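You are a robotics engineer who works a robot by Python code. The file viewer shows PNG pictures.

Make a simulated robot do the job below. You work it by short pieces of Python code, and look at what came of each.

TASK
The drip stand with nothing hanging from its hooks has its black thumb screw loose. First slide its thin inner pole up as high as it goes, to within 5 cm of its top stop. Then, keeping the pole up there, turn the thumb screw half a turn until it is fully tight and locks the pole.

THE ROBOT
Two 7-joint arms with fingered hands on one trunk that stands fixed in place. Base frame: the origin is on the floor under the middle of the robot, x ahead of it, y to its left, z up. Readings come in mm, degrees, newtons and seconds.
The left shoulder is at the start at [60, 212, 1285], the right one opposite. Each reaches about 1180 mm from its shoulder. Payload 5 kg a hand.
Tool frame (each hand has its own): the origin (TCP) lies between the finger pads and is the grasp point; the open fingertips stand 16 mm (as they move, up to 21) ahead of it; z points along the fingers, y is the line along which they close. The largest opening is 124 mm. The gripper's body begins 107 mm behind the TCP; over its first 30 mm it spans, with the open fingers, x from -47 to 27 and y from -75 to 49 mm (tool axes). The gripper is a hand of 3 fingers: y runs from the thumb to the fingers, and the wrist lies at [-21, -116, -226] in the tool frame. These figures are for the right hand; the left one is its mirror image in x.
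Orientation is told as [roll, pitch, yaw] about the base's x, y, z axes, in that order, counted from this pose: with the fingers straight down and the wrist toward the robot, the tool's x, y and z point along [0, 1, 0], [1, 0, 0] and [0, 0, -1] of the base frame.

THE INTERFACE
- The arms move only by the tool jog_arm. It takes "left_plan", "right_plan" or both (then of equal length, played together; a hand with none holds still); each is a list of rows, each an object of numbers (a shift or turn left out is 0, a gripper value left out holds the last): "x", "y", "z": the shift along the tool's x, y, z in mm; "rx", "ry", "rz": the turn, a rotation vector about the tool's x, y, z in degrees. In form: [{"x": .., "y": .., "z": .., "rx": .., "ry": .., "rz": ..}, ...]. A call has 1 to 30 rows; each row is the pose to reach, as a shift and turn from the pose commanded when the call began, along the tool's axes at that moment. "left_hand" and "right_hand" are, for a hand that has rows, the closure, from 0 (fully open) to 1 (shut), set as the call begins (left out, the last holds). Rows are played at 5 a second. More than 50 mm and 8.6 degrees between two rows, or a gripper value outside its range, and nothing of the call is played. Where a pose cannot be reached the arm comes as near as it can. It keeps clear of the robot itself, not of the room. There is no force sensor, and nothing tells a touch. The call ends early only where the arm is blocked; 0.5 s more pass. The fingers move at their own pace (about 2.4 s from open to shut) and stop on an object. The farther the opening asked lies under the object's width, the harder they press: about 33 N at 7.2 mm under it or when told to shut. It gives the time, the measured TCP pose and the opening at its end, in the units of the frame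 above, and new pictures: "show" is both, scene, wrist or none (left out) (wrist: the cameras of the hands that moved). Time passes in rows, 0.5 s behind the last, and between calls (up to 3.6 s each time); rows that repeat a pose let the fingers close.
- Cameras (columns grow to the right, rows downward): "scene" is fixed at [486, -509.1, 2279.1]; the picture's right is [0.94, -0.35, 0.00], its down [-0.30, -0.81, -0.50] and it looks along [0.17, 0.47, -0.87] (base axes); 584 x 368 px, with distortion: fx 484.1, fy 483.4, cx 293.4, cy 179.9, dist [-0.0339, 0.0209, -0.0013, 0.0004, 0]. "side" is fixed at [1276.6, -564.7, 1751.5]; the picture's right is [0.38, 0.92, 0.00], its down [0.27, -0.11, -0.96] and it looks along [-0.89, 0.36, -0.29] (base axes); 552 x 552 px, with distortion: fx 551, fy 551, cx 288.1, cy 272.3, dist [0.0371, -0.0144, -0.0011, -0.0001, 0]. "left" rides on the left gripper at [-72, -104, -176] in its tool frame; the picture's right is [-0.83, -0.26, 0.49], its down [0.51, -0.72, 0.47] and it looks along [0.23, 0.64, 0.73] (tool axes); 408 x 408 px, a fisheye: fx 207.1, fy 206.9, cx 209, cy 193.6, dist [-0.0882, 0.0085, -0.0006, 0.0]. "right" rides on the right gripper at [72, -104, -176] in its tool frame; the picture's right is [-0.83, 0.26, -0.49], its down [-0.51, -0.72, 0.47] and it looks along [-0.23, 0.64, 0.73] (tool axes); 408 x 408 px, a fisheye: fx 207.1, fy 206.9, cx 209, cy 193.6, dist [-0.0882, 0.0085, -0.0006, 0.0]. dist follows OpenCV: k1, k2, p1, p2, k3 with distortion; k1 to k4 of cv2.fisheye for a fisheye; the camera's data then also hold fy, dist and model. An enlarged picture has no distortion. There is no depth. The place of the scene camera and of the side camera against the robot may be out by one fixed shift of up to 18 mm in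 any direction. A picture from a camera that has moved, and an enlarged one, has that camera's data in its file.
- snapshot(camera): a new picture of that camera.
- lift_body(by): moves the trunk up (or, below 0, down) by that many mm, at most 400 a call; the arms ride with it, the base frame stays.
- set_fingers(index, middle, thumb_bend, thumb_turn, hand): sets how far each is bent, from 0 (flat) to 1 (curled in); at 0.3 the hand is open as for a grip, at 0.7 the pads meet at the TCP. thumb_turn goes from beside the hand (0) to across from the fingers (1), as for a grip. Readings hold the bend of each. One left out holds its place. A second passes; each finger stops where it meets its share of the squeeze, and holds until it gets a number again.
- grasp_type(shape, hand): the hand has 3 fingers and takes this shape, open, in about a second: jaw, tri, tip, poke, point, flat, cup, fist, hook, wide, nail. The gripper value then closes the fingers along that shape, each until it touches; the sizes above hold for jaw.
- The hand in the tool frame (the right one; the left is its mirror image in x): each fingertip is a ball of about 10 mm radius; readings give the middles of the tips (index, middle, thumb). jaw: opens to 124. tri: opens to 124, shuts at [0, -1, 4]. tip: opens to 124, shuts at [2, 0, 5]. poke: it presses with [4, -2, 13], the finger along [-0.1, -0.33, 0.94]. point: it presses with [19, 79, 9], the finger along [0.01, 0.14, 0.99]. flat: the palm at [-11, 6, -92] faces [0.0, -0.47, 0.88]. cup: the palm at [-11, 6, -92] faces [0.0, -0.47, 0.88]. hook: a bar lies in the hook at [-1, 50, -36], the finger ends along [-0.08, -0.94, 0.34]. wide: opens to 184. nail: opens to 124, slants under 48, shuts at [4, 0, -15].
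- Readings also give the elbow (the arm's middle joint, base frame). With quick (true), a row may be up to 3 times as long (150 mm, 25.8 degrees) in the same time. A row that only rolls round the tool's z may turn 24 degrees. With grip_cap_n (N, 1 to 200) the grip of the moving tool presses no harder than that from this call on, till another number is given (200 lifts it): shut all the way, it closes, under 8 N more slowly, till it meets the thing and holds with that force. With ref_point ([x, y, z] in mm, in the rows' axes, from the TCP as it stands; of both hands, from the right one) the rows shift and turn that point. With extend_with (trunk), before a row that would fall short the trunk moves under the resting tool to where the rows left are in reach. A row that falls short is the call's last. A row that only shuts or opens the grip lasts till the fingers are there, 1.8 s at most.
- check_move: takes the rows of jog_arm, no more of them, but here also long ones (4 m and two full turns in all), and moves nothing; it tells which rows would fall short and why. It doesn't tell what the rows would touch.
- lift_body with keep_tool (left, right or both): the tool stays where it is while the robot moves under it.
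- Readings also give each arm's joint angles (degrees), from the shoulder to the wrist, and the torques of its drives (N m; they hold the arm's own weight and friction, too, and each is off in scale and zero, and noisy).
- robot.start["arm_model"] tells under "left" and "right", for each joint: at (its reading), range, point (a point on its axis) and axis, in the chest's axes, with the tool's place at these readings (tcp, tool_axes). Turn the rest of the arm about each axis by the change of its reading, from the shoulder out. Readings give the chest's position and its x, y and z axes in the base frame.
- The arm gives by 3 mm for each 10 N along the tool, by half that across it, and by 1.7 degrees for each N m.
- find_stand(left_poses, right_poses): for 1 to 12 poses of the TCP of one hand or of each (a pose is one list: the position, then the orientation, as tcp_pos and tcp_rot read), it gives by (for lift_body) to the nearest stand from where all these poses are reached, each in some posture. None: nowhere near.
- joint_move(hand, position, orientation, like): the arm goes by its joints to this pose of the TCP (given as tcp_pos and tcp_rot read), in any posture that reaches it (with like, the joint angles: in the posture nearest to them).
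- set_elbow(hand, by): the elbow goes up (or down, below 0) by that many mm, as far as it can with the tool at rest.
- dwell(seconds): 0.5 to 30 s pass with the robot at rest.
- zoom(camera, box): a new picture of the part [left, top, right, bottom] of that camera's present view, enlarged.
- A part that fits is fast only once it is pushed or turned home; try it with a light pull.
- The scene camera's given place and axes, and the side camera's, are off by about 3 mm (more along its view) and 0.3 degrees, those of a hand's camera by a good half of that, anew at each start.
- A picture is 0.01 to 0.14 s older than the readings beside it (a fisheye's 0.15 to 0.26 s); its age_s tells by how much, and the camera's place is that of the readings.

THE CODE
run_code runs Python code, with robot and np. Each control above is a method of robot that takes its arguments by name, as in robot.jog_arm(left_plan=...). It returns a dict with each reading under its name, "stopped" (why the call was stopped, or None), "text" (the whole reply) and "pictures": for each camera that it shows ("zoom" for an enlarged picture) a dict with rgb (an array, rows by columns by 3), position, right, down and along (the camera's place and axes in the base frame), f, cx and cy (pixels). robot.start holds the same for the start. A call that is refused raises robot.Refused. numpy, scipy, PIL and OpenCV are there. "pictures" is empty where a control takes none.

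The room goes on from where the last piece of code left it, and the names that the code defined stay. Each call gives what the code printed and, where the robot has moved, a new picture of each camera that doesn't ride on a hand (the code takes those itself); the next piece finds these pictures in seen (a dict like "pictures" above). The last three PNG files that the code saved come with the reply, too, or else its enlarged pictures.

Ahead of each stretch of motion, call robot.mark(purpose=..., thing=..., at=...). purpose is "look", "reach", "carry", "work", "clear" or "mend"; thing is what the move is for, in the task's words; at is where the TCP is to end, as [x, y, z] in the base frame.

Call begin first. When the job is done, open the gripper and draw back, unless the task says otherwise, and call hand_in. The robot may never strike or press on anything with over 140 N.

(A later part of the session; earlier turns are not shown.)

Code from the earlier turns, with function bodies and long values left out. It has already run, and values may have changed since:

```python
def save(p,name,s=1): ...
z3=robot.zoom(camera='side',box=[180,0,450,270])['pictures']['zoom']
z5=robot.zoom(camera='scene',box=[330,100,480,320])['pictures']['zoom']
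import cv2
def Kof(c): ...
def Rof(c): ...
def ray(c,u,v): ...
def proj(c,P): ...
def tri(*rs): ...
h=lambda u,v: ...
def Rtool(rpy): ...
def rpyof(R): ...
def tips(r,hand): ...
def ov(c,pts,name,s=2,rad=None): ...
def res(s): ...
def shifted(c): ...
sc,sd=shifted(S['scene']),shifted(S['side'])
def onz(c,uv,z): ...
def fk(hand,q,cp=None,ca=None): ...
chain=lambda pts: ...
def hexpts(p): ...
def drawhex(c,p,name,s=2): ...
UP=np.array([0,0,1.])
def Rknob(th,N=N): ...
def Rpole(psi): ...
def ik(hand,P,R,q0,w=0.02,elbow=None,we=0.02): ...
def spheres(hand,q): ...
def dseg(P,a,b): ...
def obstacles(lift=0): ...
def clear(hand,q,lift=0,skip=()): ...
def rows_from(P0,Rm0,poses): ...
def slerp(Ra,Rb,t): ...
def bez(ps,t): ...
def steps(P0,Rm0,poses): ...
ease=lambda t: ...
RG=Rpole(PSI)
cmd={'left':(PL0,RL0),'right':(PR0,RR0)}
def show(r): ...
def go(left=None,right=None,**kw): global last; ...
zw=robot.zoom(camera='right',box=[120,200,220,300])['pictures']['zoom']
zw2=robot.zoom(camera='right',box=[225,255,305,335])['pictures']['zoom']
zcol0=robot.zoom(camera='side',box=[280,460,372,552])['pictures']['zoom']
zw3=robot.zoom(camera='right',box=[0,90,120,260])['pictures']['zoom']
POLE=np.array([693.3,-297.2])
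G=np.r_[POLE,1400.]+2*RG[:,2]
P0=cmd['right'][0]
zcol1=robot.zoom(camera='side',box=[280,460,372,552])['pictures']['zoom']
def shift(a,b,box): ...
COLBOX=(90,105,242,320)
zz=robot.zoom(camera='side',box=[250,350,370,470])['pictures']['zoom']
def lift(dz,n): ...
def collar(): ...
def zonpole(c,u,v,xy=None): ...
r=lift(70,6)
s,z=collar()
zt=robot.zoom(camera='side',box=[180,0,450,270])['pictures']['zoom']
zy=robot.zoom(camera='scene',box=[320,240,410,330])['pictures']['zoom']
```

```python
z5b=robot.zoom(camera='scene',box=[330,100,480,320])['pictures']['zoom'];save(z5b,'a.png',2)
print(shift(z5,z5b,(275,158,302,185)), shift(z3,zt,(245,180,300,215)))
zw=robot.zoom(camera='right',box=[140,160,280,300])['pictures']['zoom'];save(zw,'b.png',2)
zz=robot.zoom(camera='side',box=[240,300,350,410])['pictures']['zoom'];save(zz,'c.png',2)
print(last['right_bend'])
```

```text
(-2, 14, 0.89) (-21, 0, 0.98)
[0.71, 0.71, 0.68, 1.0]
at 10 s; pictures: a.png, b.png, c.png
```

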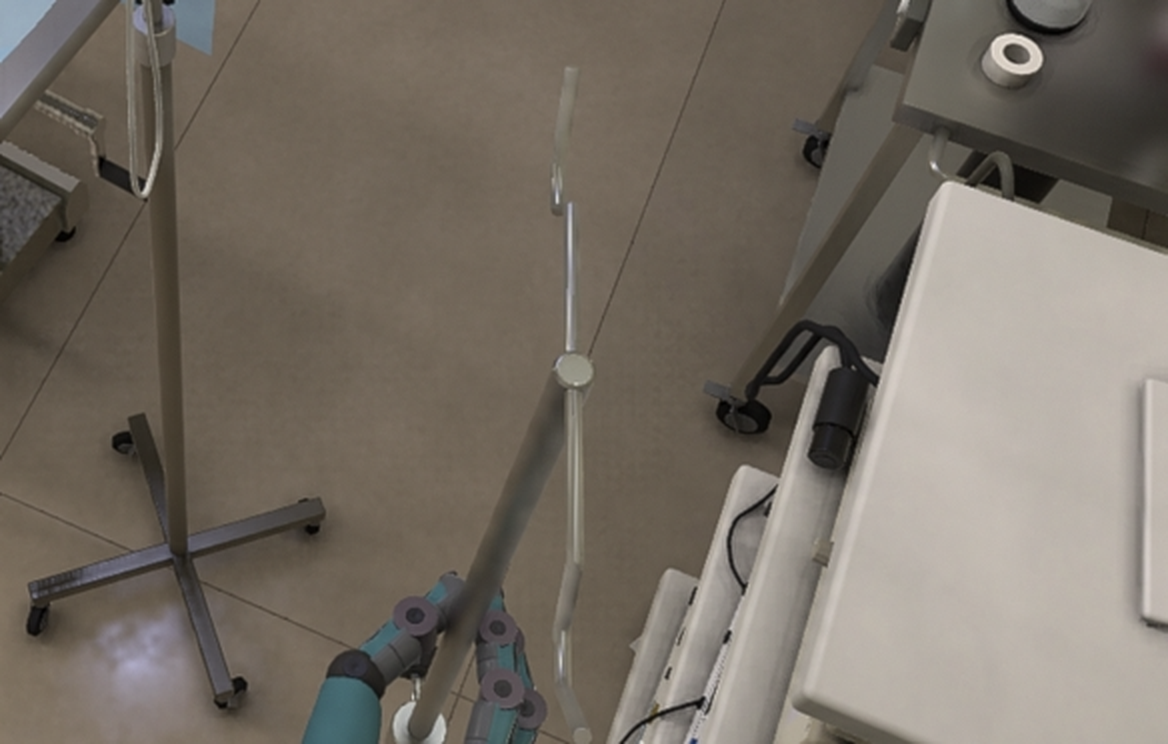

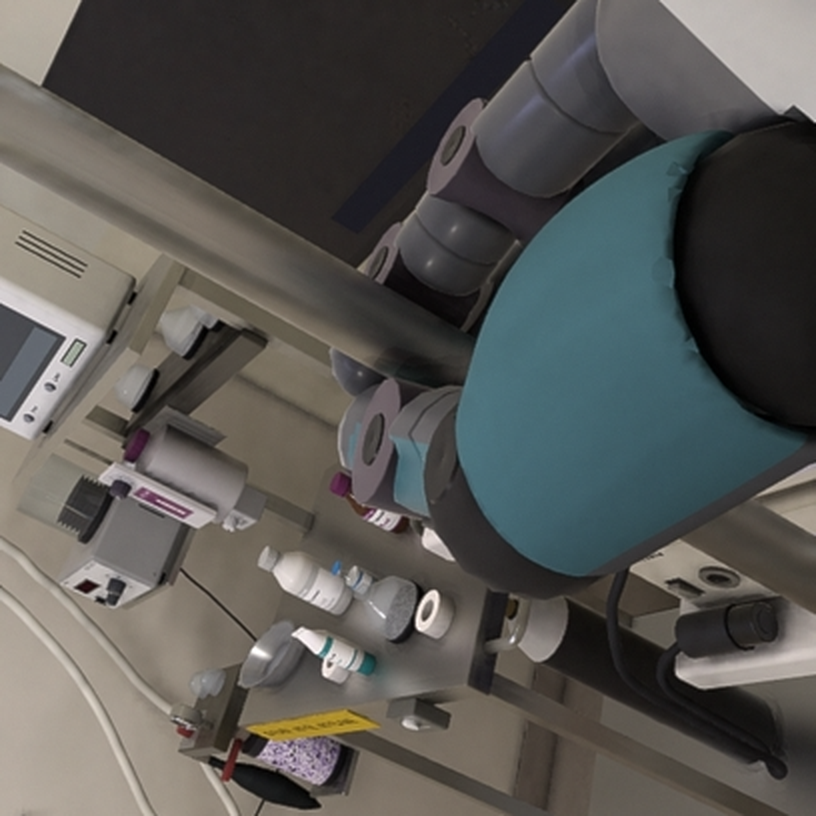

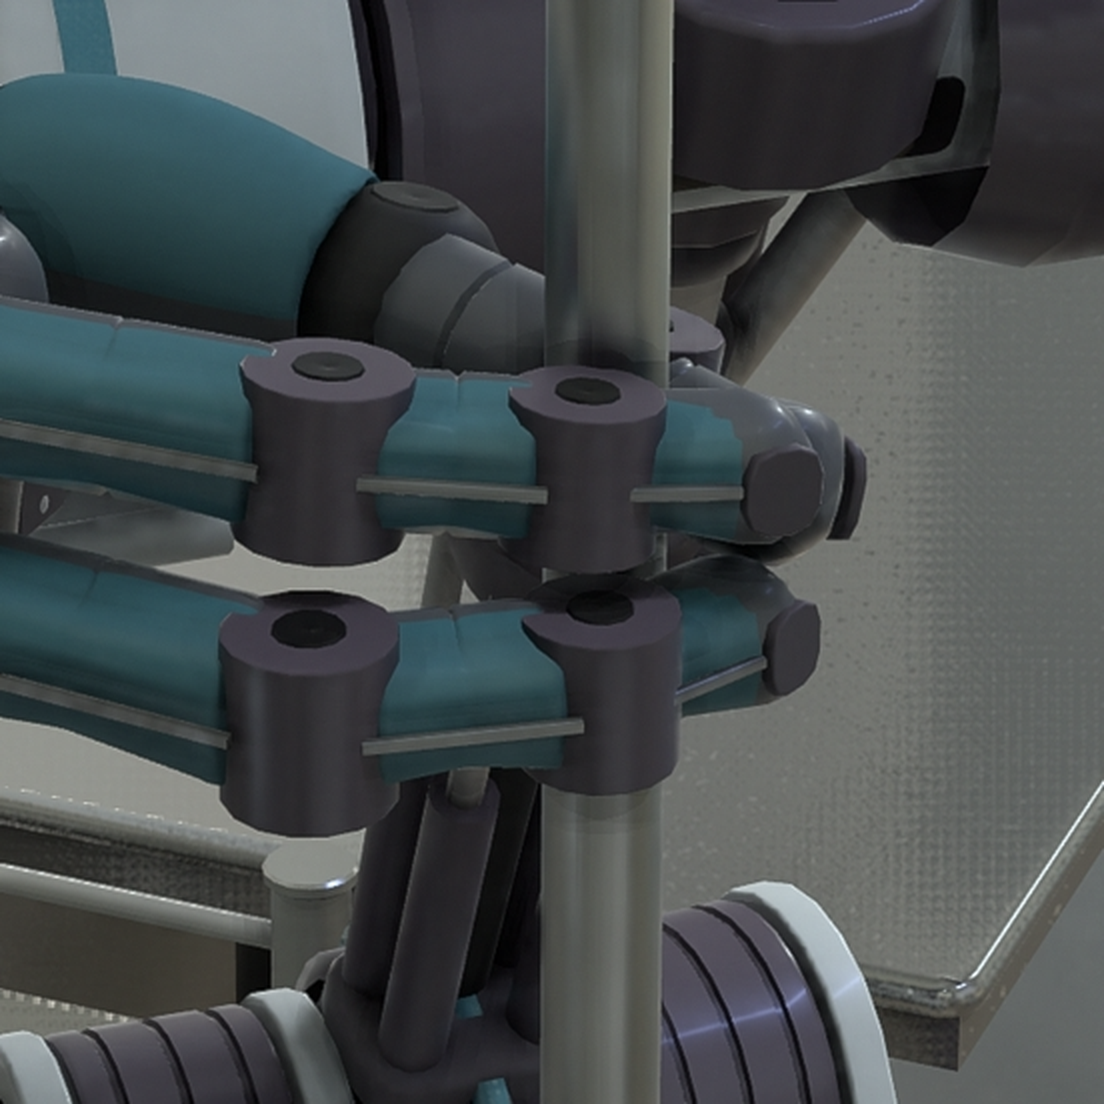

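```python
t0=tri(ray(shifted(z3),*h(544,382)),ray(shifted(z5),*h(577,342)))[0]
t1=tri(ray(shifted(zt),*h(501,382)),ray(shifted(z5b),*h(573.5,370.5)))[0]
a1=tri(ray(shifted(zt),*h(992,366)),ray(shifted(z5b),*h(571,69)))[0]
b1=tri(ray(shifted(zt),*h(23,366)),ray(shifted(z5b),*h(582,736)))[0]
print(t0,t1,t1-t0,np.degrees(np.arctan2(*(a1-b1)[[1,0]])))
P1=POLE+(t1-t0)[:2];print(P1)
Rm=Rtool(last['right_tcp_rot']);print(Rm.T@(np.r_[P1,1470]-last['right_tcp_pos']))
ov(zw,[np.r_[P1,z] for z in (1400,1480,1500,1530)],'a.png',2,8)
# index DIP and thumb DIP joint caps, for the shape of the fingers
zy2=robot.zoom(camera='scene',box=[320,255,400,335])['pictures']['zoom'];ov(shifted(zy2),list(tips(last,'right'))+[np.r_[P1,1470]],'b.png',2,10)
```

```text
[ 693.7 -297.7 1773.7] [ 687.3 -307.4 1773.8] [-6.4 -9.7  0.1] 63.71173787509978
[ 686.9 -306.9]
[ -0.37386215   2.23734164 -14.85141507]
at 10 s; pictures: a.png, b.png
```

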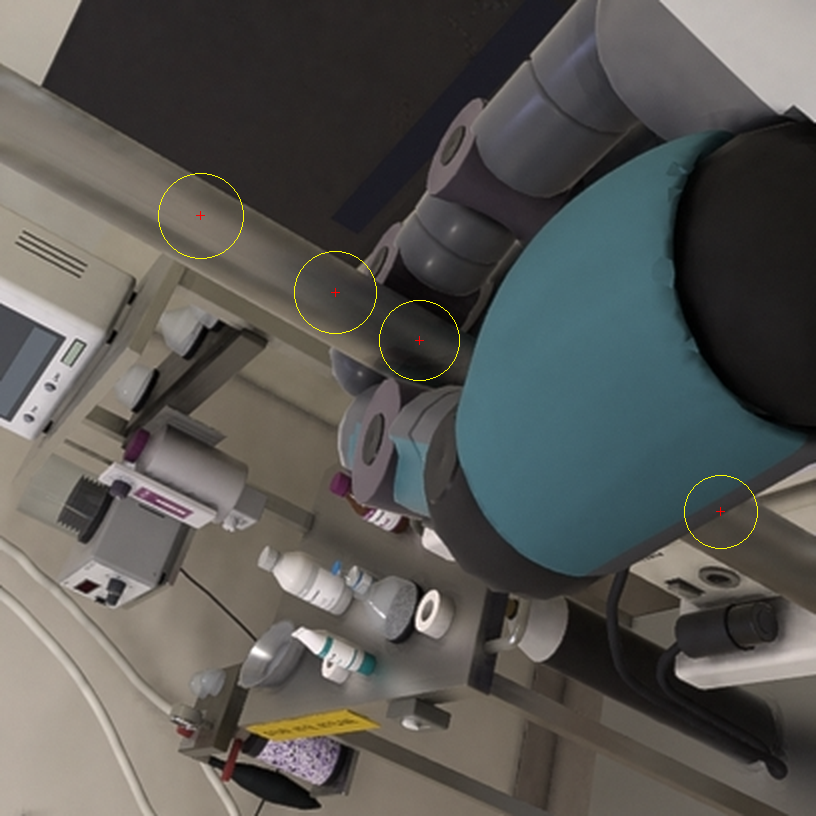

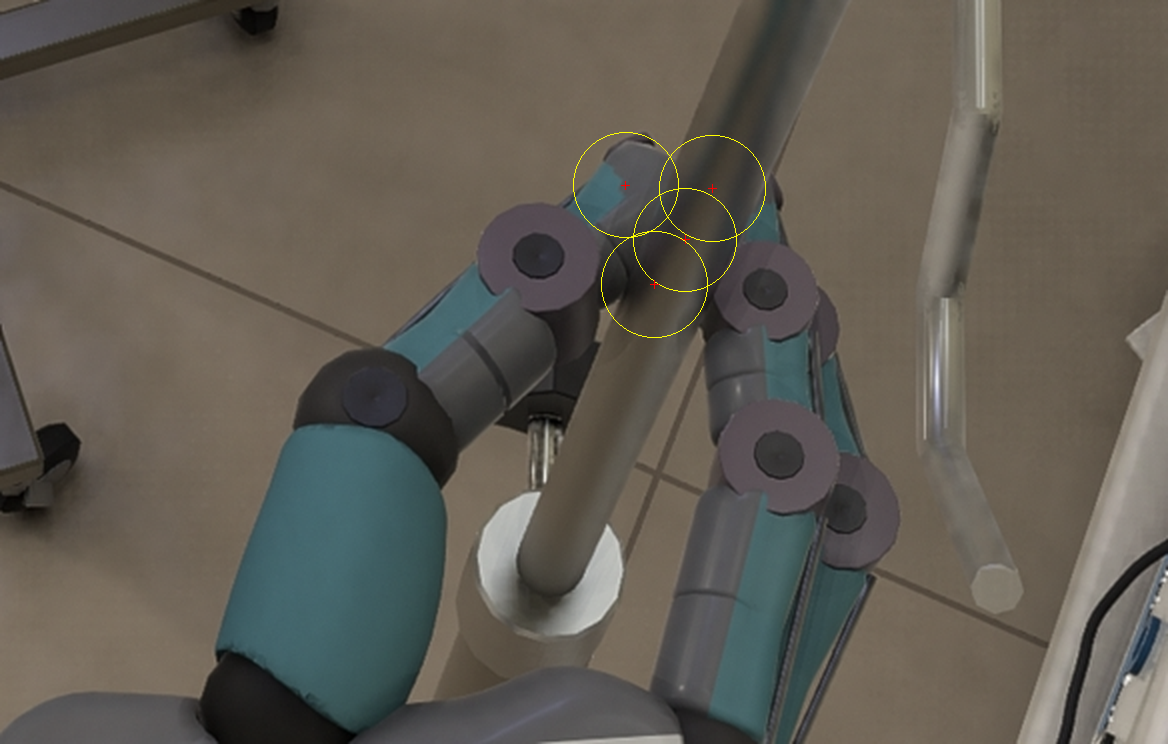

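```python
POLE=P1.copy()
P0=cmd['right'][0]
G=P0+RG@np.array([0,0.8,-18.5])
robot.mark(purpose='mend',thing='grip the thin inner pole anew, between the fingertips',at=G.tolist())
r=go(right=[(P0,RG),(P0,RG),(P0+(G-P0)*.5,RG),(G,RG)],right_hand=0.72)
print(r['right_tcp_pos'],r['right_opening'],r['right_fingertips'],Rtool(r['right_tcp_rot']).T@(np.r_[POLE,1470]-r['right_tcp_pos']))
r=go(right=[(G,RG)],right_hand=1.0,grip_cap_n=200);show(r)
zz=robot.zoom(camera='side',box=[240,300,350,410])['pictures']['zoom'];ov(shifted(zz),list(tips(r,'right')),'a.png',2,10)
zy2=robot.zoom(camera='scene',box=[320,255,400,335])['pictures']['zoom'];ov(shifted(zy2),list(tips(last,'right')),'b.png',2,10)
zcol0=robot.zoom(camera='side',box=[272,460,364,552])['pictures']['zoom'];save(zcol0,'c.png')
```

```text
[683.3, -308.7, 1472.1] 34.6 [[9.4, 27.4, 4.9], [-16.8, 26.4, 4.5], [0.7, -27.8, 4.0]] [-2.08666636  1.27945459  3.82345648]
t 13.6 stopped None
left [694.1, 6.3, 1667.5] [0.0, 0.0, 0.0] open 123.5 q [147.1, 13.4, -59.5, 63.7, 73.1, -115.2, 45.8] 
   tq [34.58, 5.08, 6.11, -3.92, -1.43, 1.28, -0.64] elbow [440.3, 293.4, 1564.6] tips [[-8.2, 71.6, 4.2], [15.6, 70.9, 5.4], [0.2, -71.8, 1.1]]
right [683.1, -308.3, 1472.3] [89.7, 0.1, -44.9] open 11.9 q [64.9, 50.0, 1.6, 130.4, 41.3, -70.2, 117.8] 
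   tq [25.17, 18.34, 11.53, 2.63, -1.06, 1.51, -0.27] elbow [292.8, -577.6, 1080.8] tips [[7.0, 14.6, 4.0], [-15.5, 16.0, 3.5], [0.1, -12.4, 3.7]]
chest [41.4, 0.2, 1293.7] [0.9214, -0.0001, -0.3887]
at 14 s; pictures: scene, side, a.png, b.png, c.png
```

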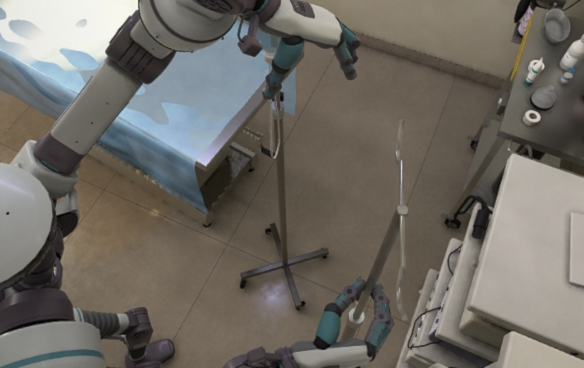

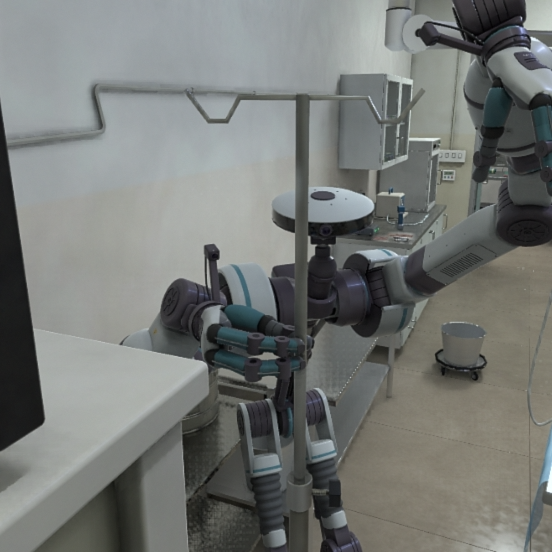

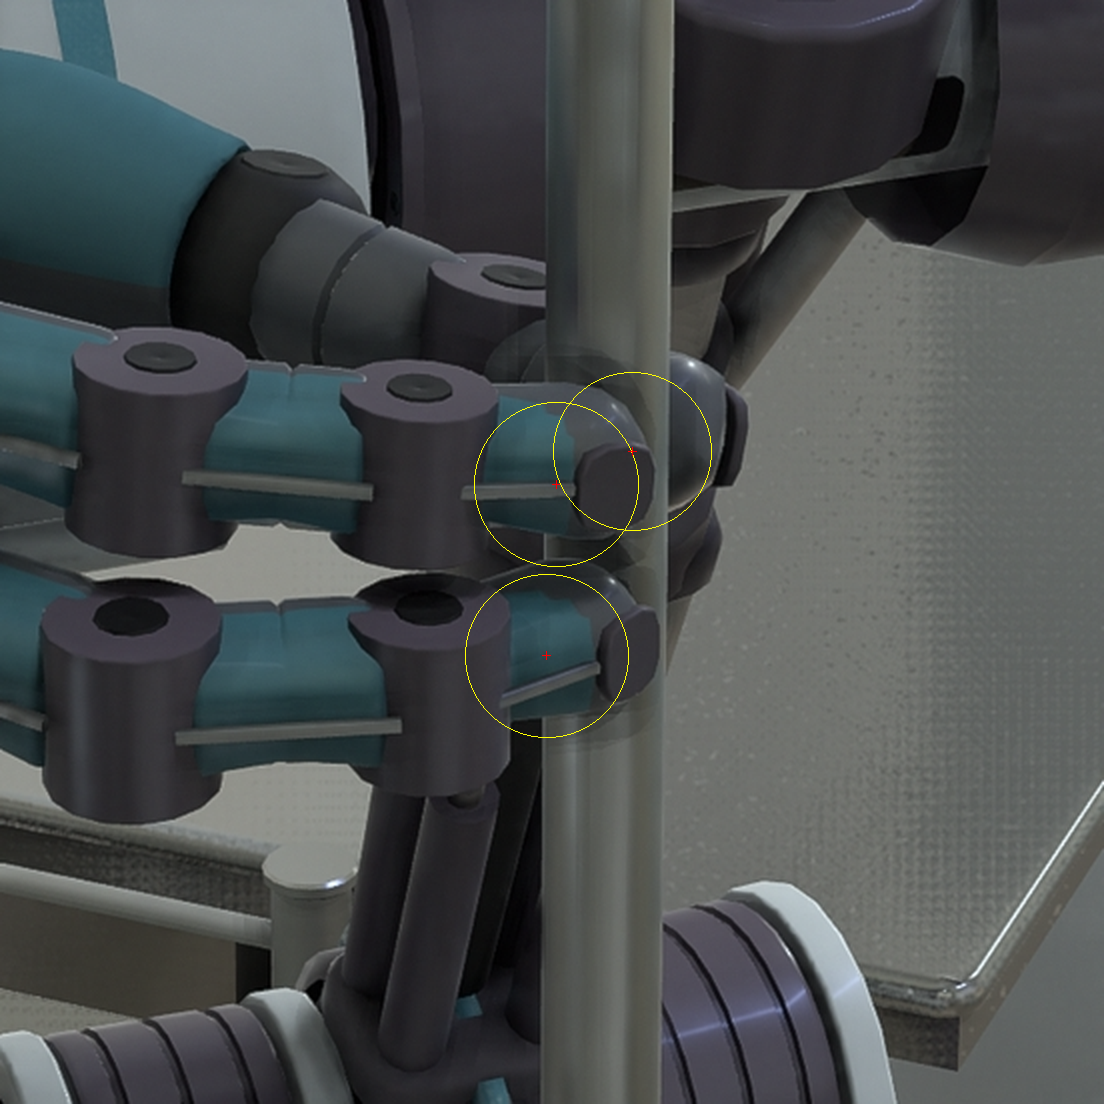

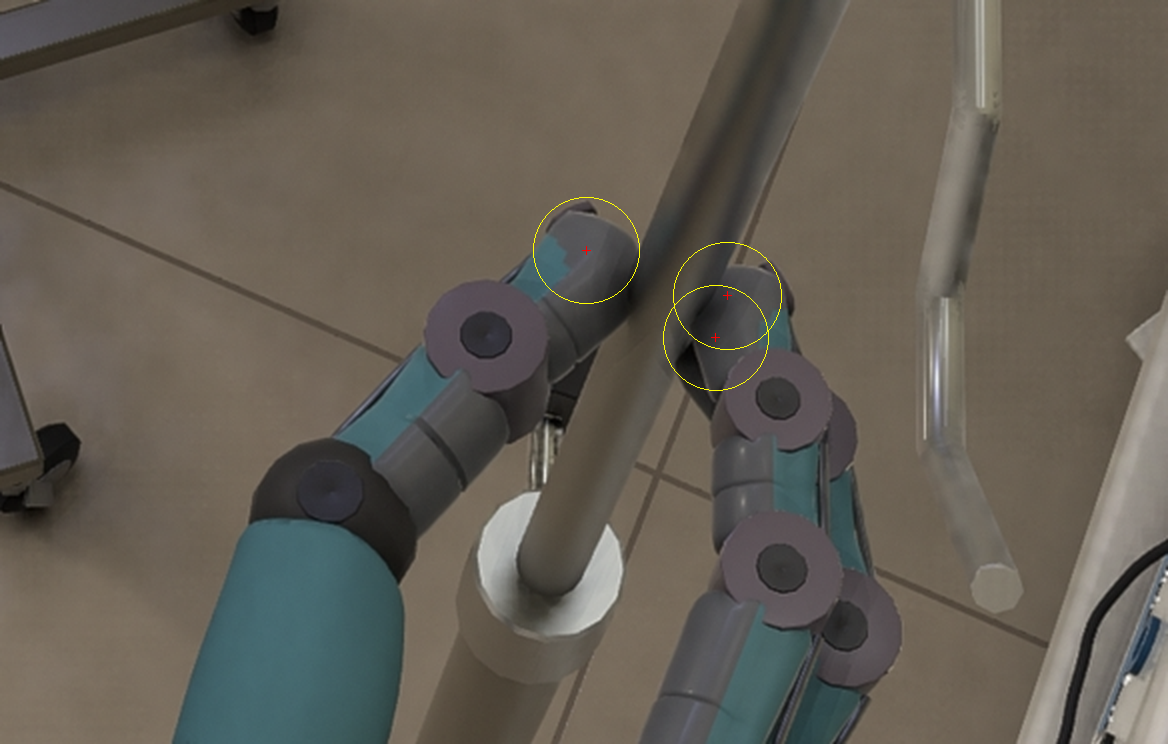

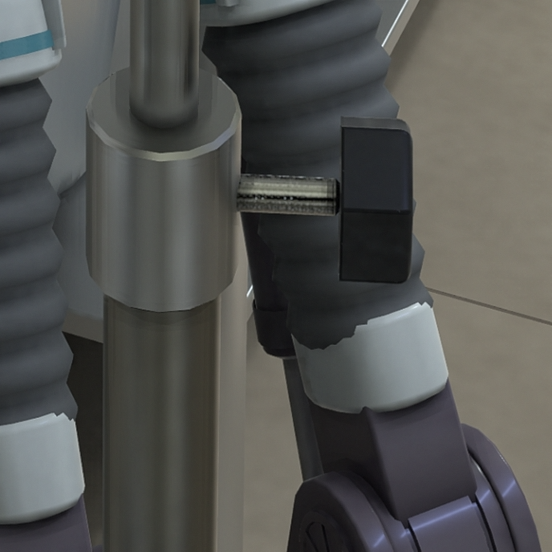

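```python
robot.mark(purpose='work',thing='slide the thin inner pole up to its top stop',at=[float(G[0]),float(G[1]),1750.])
KBOX=(335,112,418,286)
def collar():
    z=robot.zoom(camera='side',box=[272,460,364,552])['pictures']['zoom']
    return (shift(zcol0,z,COLBOX),shift(zcol0,z,KBOX)),z
r=lift(35,4);show(r)
s,z=collar();print(s)
zt2=robot.zoom(camera='side',box=[180,0,450,270])['pictures']['zoom'];save(zt2,'a.png',1)
sh=shift(zt,zt2,(225,180,278,215));print(sh,zonpole(shifted(zt2),*(np.array(h(501,382))+sh[:2])))
zz=robot.zoom(camera='side',box=[240,270,350,380])['pictures']['zoom'];save(zz,'b.png',1.5)
```

```text
t 14.8 stopped None
left [696.2, 5.1, 1667.4] [0.0, 0.0, 0.0] open 123.5 q [147.1, 13.4, -59.4, 63.6, 73.1, -115.2, 45.8] 
   tq [34.1, 5.1, 5.62, -4.08, -1.39, 1.3, -0.66] elbow [440.3, 293.4, 1564.6] tips [[-8.2, 71.6, 4.2], [15.6, 70.9, 5.4], [0.2, -71.8, 1.1]]
right [682.8, -309.1, 1504.5] [89.7, 0.2, -45.0] open 10.1 q [71.1, 50.2, -0.6, 128.6, 42.9, -73.3, 117.9] 
   tq [33.03, 18.62, 17.09, 1.1, -2.72, 4.02, 0.24] elbow [313.3, -579.3, 1110.5] tips [[6.4, 15.0, 4.3], [-16.0, 15.4, 3.3], [-2.5, -13.1, 3.5]]
chest [42.3, 1.1, 1293.1] [0.9211, -0.0001, -0.3893]
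((-1, 1, 0.98), (0, 1, 0.99))
(0, -60, 0.95) [ 687.6 -305.3 1805. ]
at 15 s; pictures: scene, side, a.png, b.png
```

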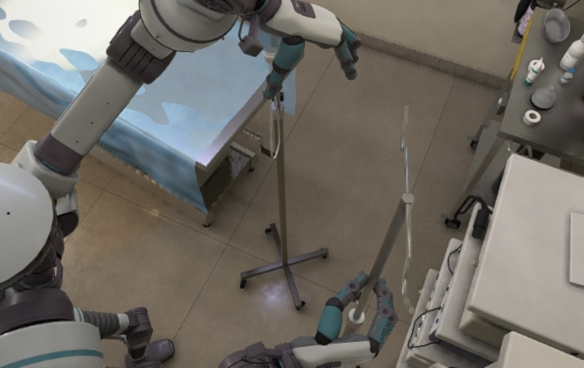

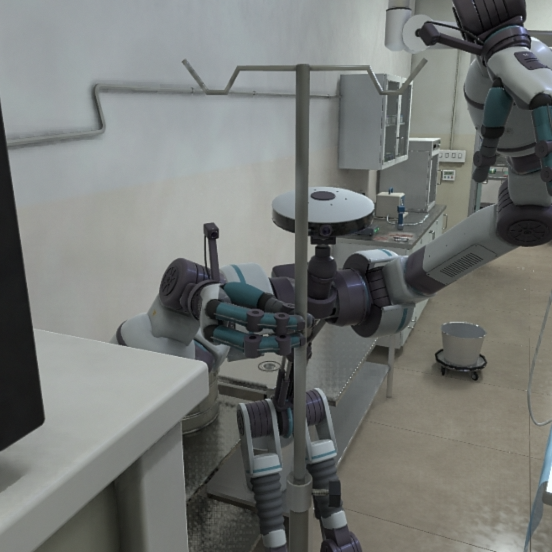

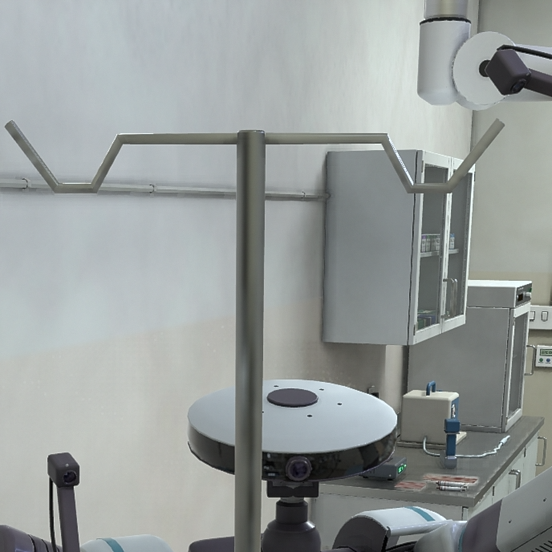

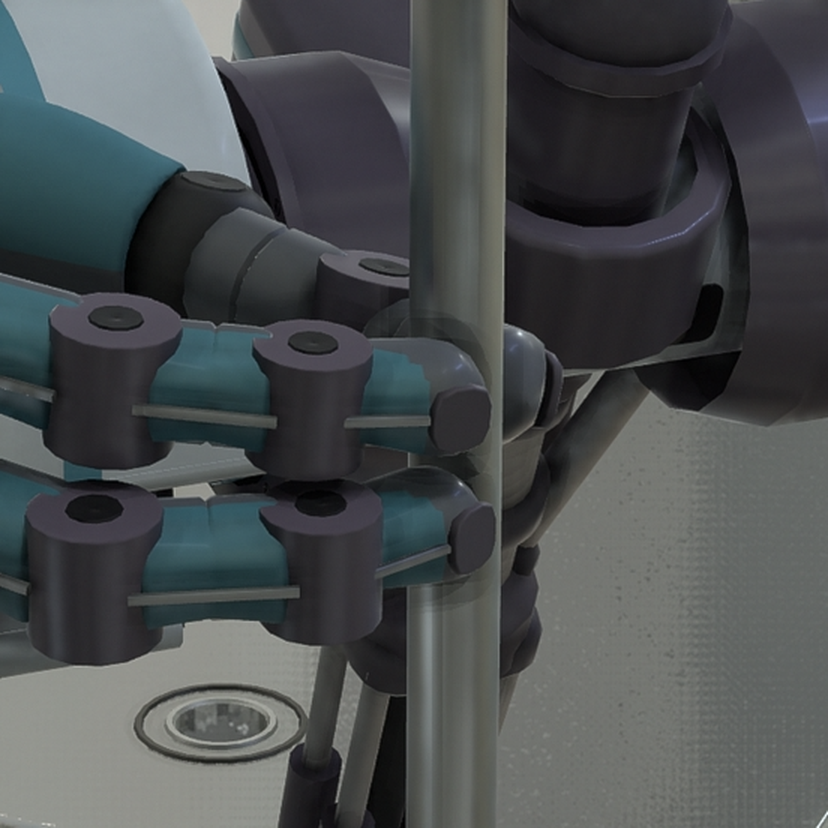

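```python
log=[]
def rec(r):
    s,z=collar()
    log.append((cmd['right'][0][2],r['right_tcp_pos'],r['right_joint torques'],r['right_opening'],r['right_fingertips'],s))
    print(round(cmd['right'][0][2]),r['right_tcp_pos'],r['right_joint torques'],r['right_opening'],r['right_fingertips'],s,r['stopped'])
    return s
rec(last)
r=lift(90,7);s=rec(r)
def hit(a,b,s):
    ta,tb=np.array(a[2]),np.array(b[2])
    return (tb[0]-ta[0]>4.5) or (tb[5]-ta[5]>1.0) or abs(s[1][1])>5 or abs(s[1][0])>14 or b[3]<8.5
if abs(s[1][1])<=8 and r['right_opening']>8.5 and r['right_joint torques'][5]<5.5:
    for i in range(6):
        r=lift(24,2);s=rec(r)
        if hit(log[-2],log[-1],s) or r['stopped']: print('HIT');break
u,v=proj(sd,r['right_tcp_pos'])[0]
zz=robot.zoom(camera='side',box=[int(u-60),int(v-55),int(u+50),int(v+55)])['pictures']['zoom'];save(zz,'b.png',1.5)
save(collar()[1],'a.png')
```

```text
1505 [682.8, -309.1, 1504.5] [33.03, 18.62, 17.09, 1.1, -2.72, 4.02, 0.24] 10.1 [[6.4, 15.0, 4.3], [-16.0, 15.4, 3.3], [-2.5, -13.1, 3.5]] ((-1, 1, 0.98), (0, 1, 0.99)) None
1595 [684.3, -311.2, 1595.2] [34.06, 12.87, 15.0, -0.7, -2.74, 4.19, 0.2] 10.1 [[6.4, 15.0, 4.3], [-16.0, 15.4, 3.3], [-2.5, -13.1, 3.5]] ((-7, 3, 0.98), (-7, 2, 0.97)) None
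1619 [683.4, -310.3, 1618.8] [34.79, 9.58, 14.33, 0.47, -2.47, 4.34, 0.19] 10.1 [[6.4, 15.0, 4.3], [-16.0, 15.4, 3.3], [-2.5, -13.1, 3.5]] ((-7, 2, 0.98), (-7, 1, 0.97)) None
1643 [683.6, -311.2, 1644.7] [35.06, 7.89, 14.24, -0.32, -2.42, 4.14, 0.24] 10.1 [[6.4, 15.0, 4.3], [-16.0, 15.4, 3.3], [-2.5, -13.1, 3.5]] ((-7, 2, 0.93), (-7, 1, 0.97)) None
1667 [683.3, -310.2, 1670.5] [36.13, 6.88, 14.23, -0.58, -2.85, 4.18, 0.26] 10.1 [[6.4, 15.0, 4.3], [-16.0, 15.4, 3.3], [-2.5, -13.1, 3.5]] ((-8, 2, 0.97), (-8, 1, 0.96)) None
1691 [685.7, -312.1, 1688.5] [46.9, 3.94, 19.22, 1.78, -3.61, 8.74, 0.55] 9.1 [[8.8, 13.9, 4.1], [-16.0, 15.4, 3.3], [-9.3, -13.0, 1.0]] ((-15, 8, 0.94), (-14, 5, 0.93)) None
HIT
at 20 s; pictures: scene, side, b.png, a.png
```

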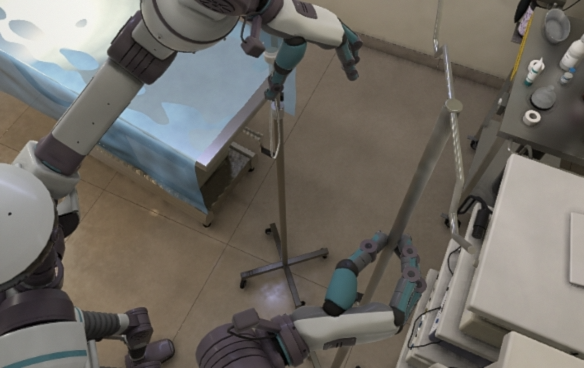

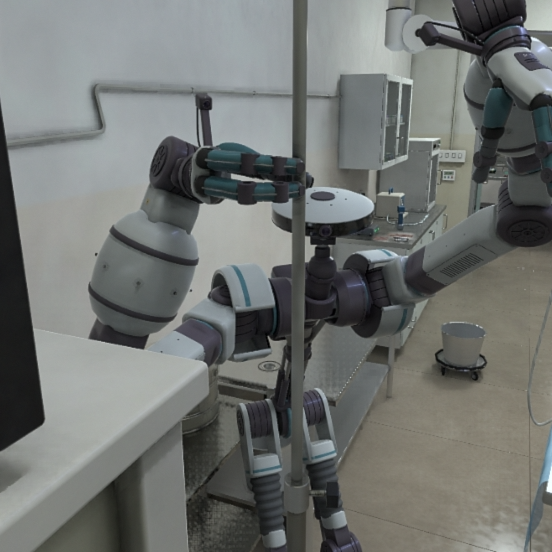

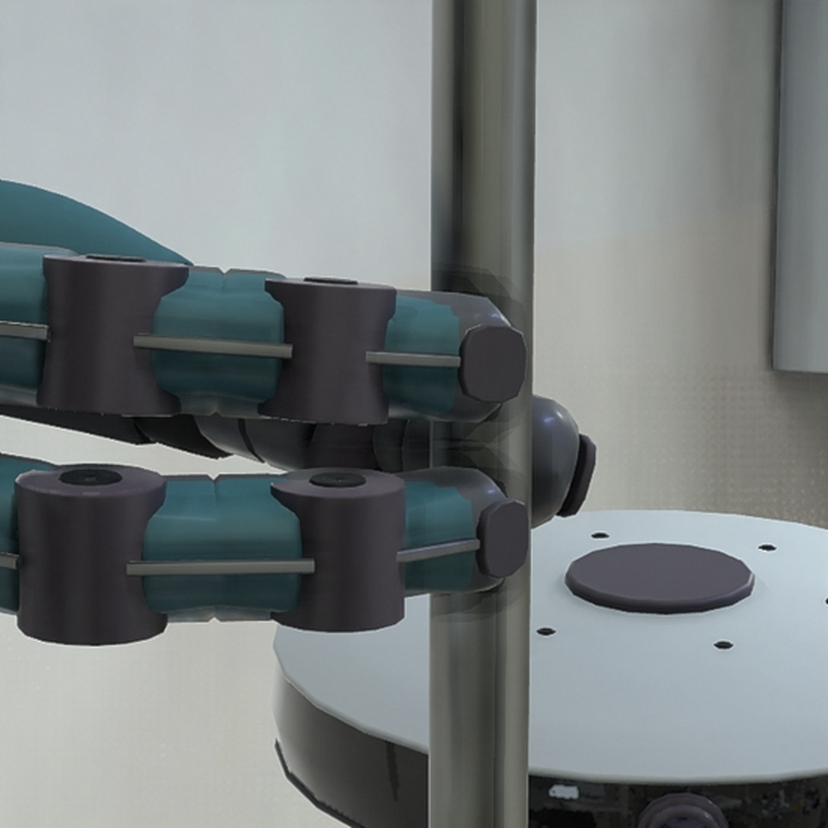

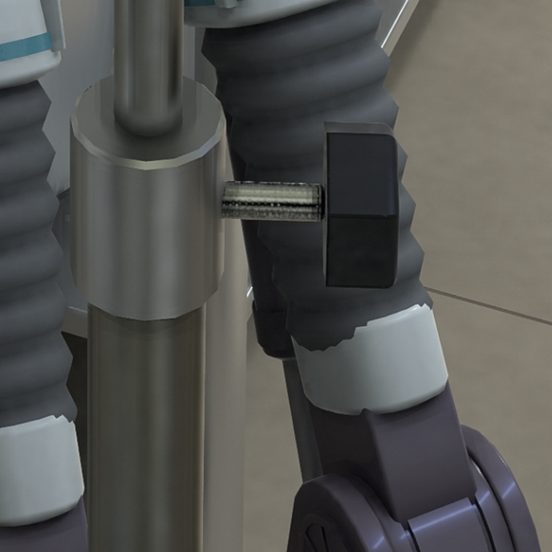

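```python
ztop_stop=robot.zoom(camera='scene',box=[410,60,500,150])['pictures']['zoom'];save(ztop_stop,'a.png',2)
r=lift(-10,2);rec(r)
ztop2=robot.zoom(camera='scene',box=[410,60,500,150])['pictures']['zoom'];save(ztop2,'b.png',2)
zz=robot.zoom(camera='side',box=[int(u-60),int(v-55),int(u+50),int(v+55)])['pictures']['zoom'];save(zz,'c.png',1.5)
print(ztop2['f'],ztop2['cx'],ztop2['cy'])
```

```text
1681 [684.0, -311.1, 1685.9] [33.34, 3.84, 10.16, 1.49, -0.67, 2.75, -0.38] 9.1 [[10.3, 15.1, 5.1], [-16.0, 15.4, 3.3], [-6.5, -13.7, 1.8]] ((-15, 6, 0.94), (-14, 2, 0.91)) None
1986.0 -373.9 495.1
at 21 s; pictures: scene, side, a.png, b.png, c.png
```

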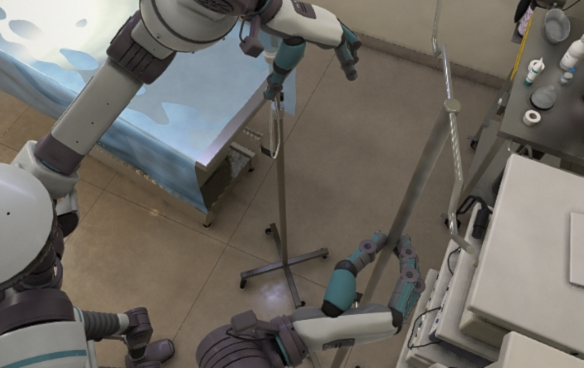

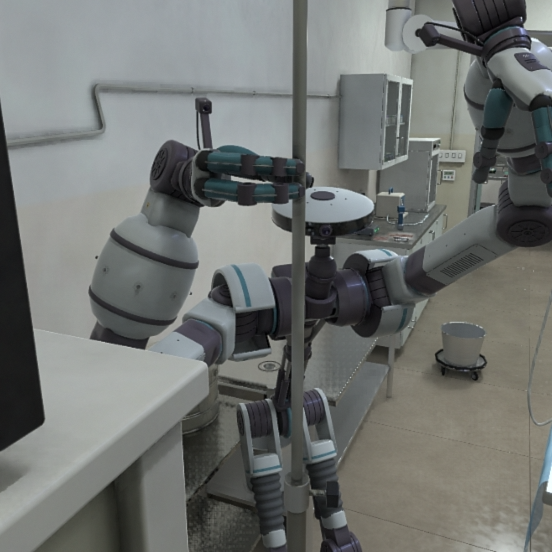

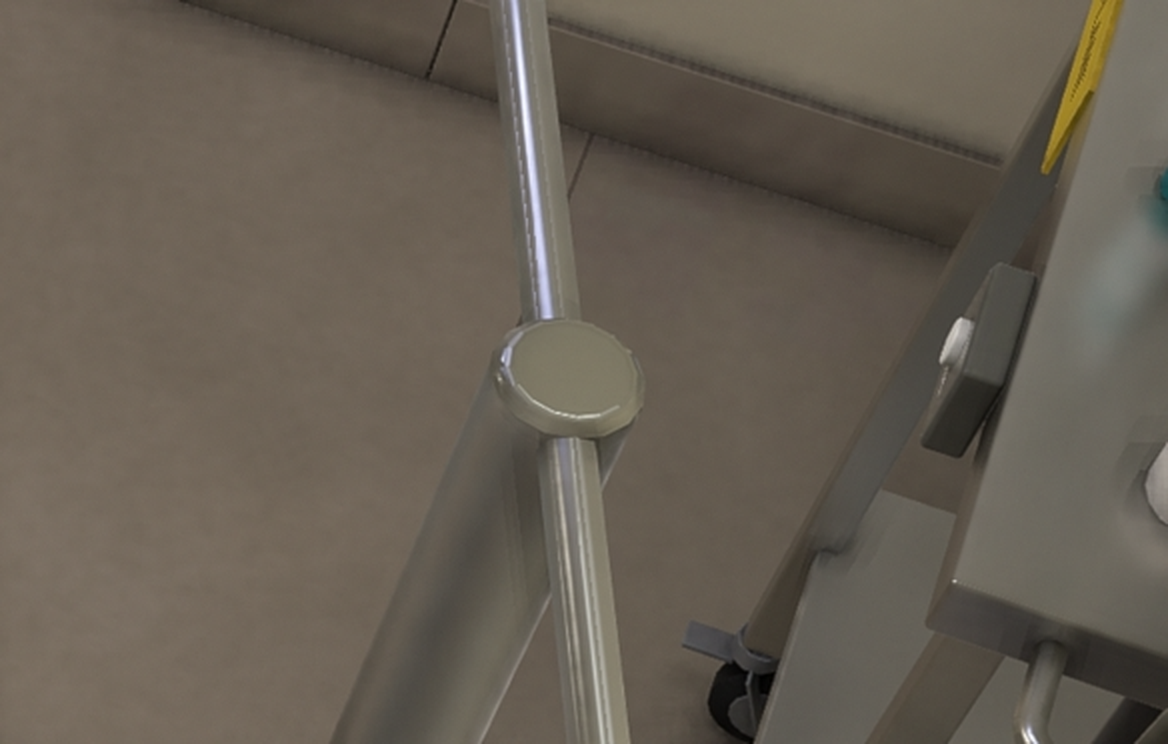

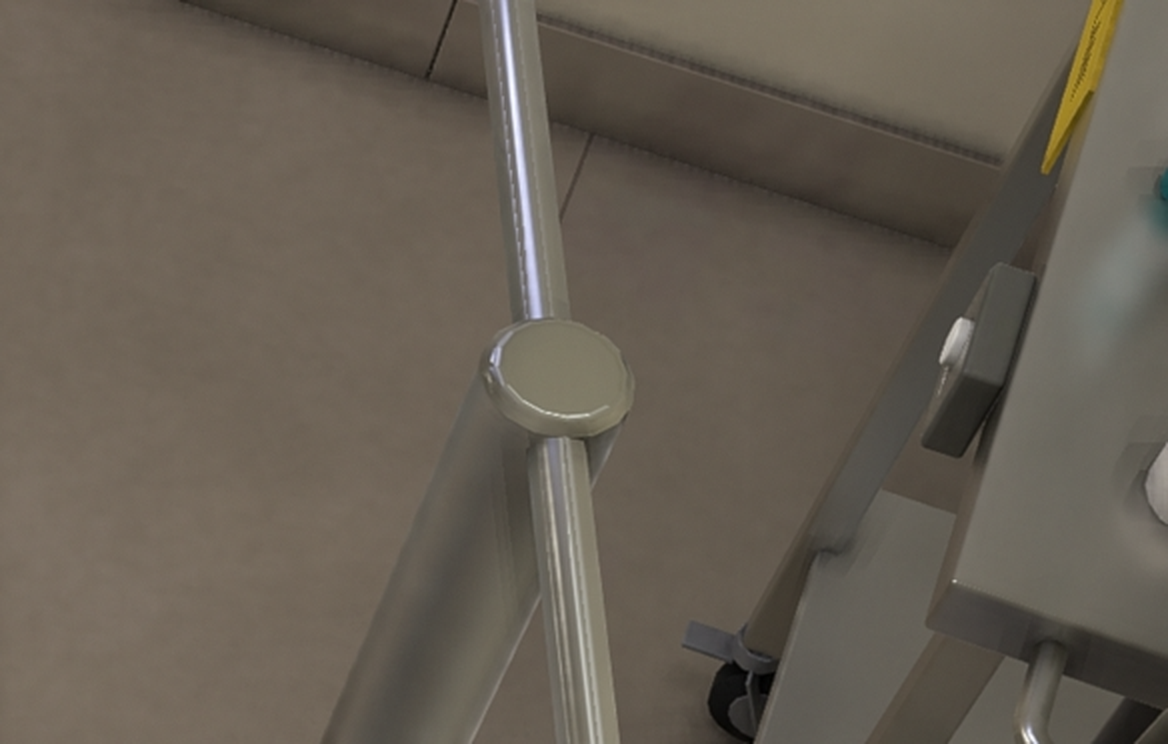

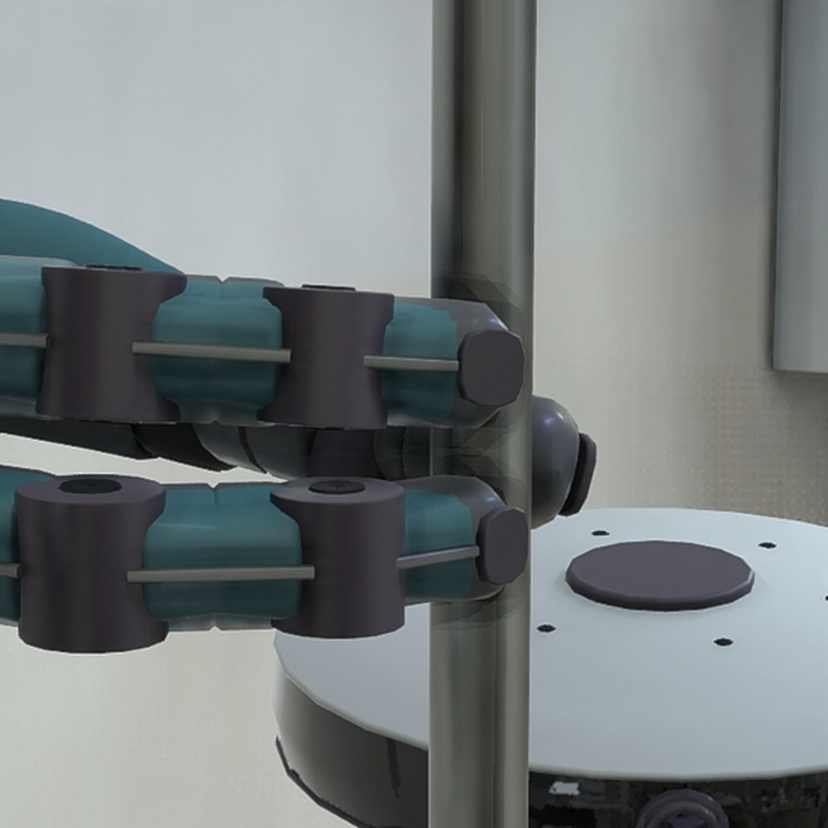

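```python
zs_top=robot.zoom(camera='side',box=[240,0,360,120])['pictures']['zoom']
zsc=robot.zoom(camera='scene',box=[400,0,520,260])['pictures']['zoom'];save(zsc,'a.png',2.5)
zkl=robot.zoom(camera='left',box=[335,205,385,245])['pictures']['zoom'];save(zkl,'b.png',2)
zk2=robot.zoom(camera='side',box=[272,460,364,552])['pictures']['zoom'];save(zk2,'c.png',2)
# pole plane from side view (centre of the pole in the picture 'zz'), cut by the scene ray of the top
o1,d1=ray(shifted(zz),483/1.5,150/1.5);nrm=np.cross(d1,UP);
def cut(c,uv):
    o,d=ray(c,*uv);return o+d*((o1-o)@nrm)/(d@nrm)
print(cut(shifted(ztop2),h(560,372)))
o1,d1=ray(shifted(zt),*h(499,600));nrm=np.cross(d1,UP);print(cut(shifted(z5b),h(573.5,370.5)))
zg=robot.zoom(camera='right',box=[230,270,310,350])['pictures']['zoom']
```

```text
[ 690.59917363 -309.7872279  1968.81192621]
[ 689.97944651 -306.2150291  1763.78222726]
at 21 s; pictures: a.png, b.png, c.png
```

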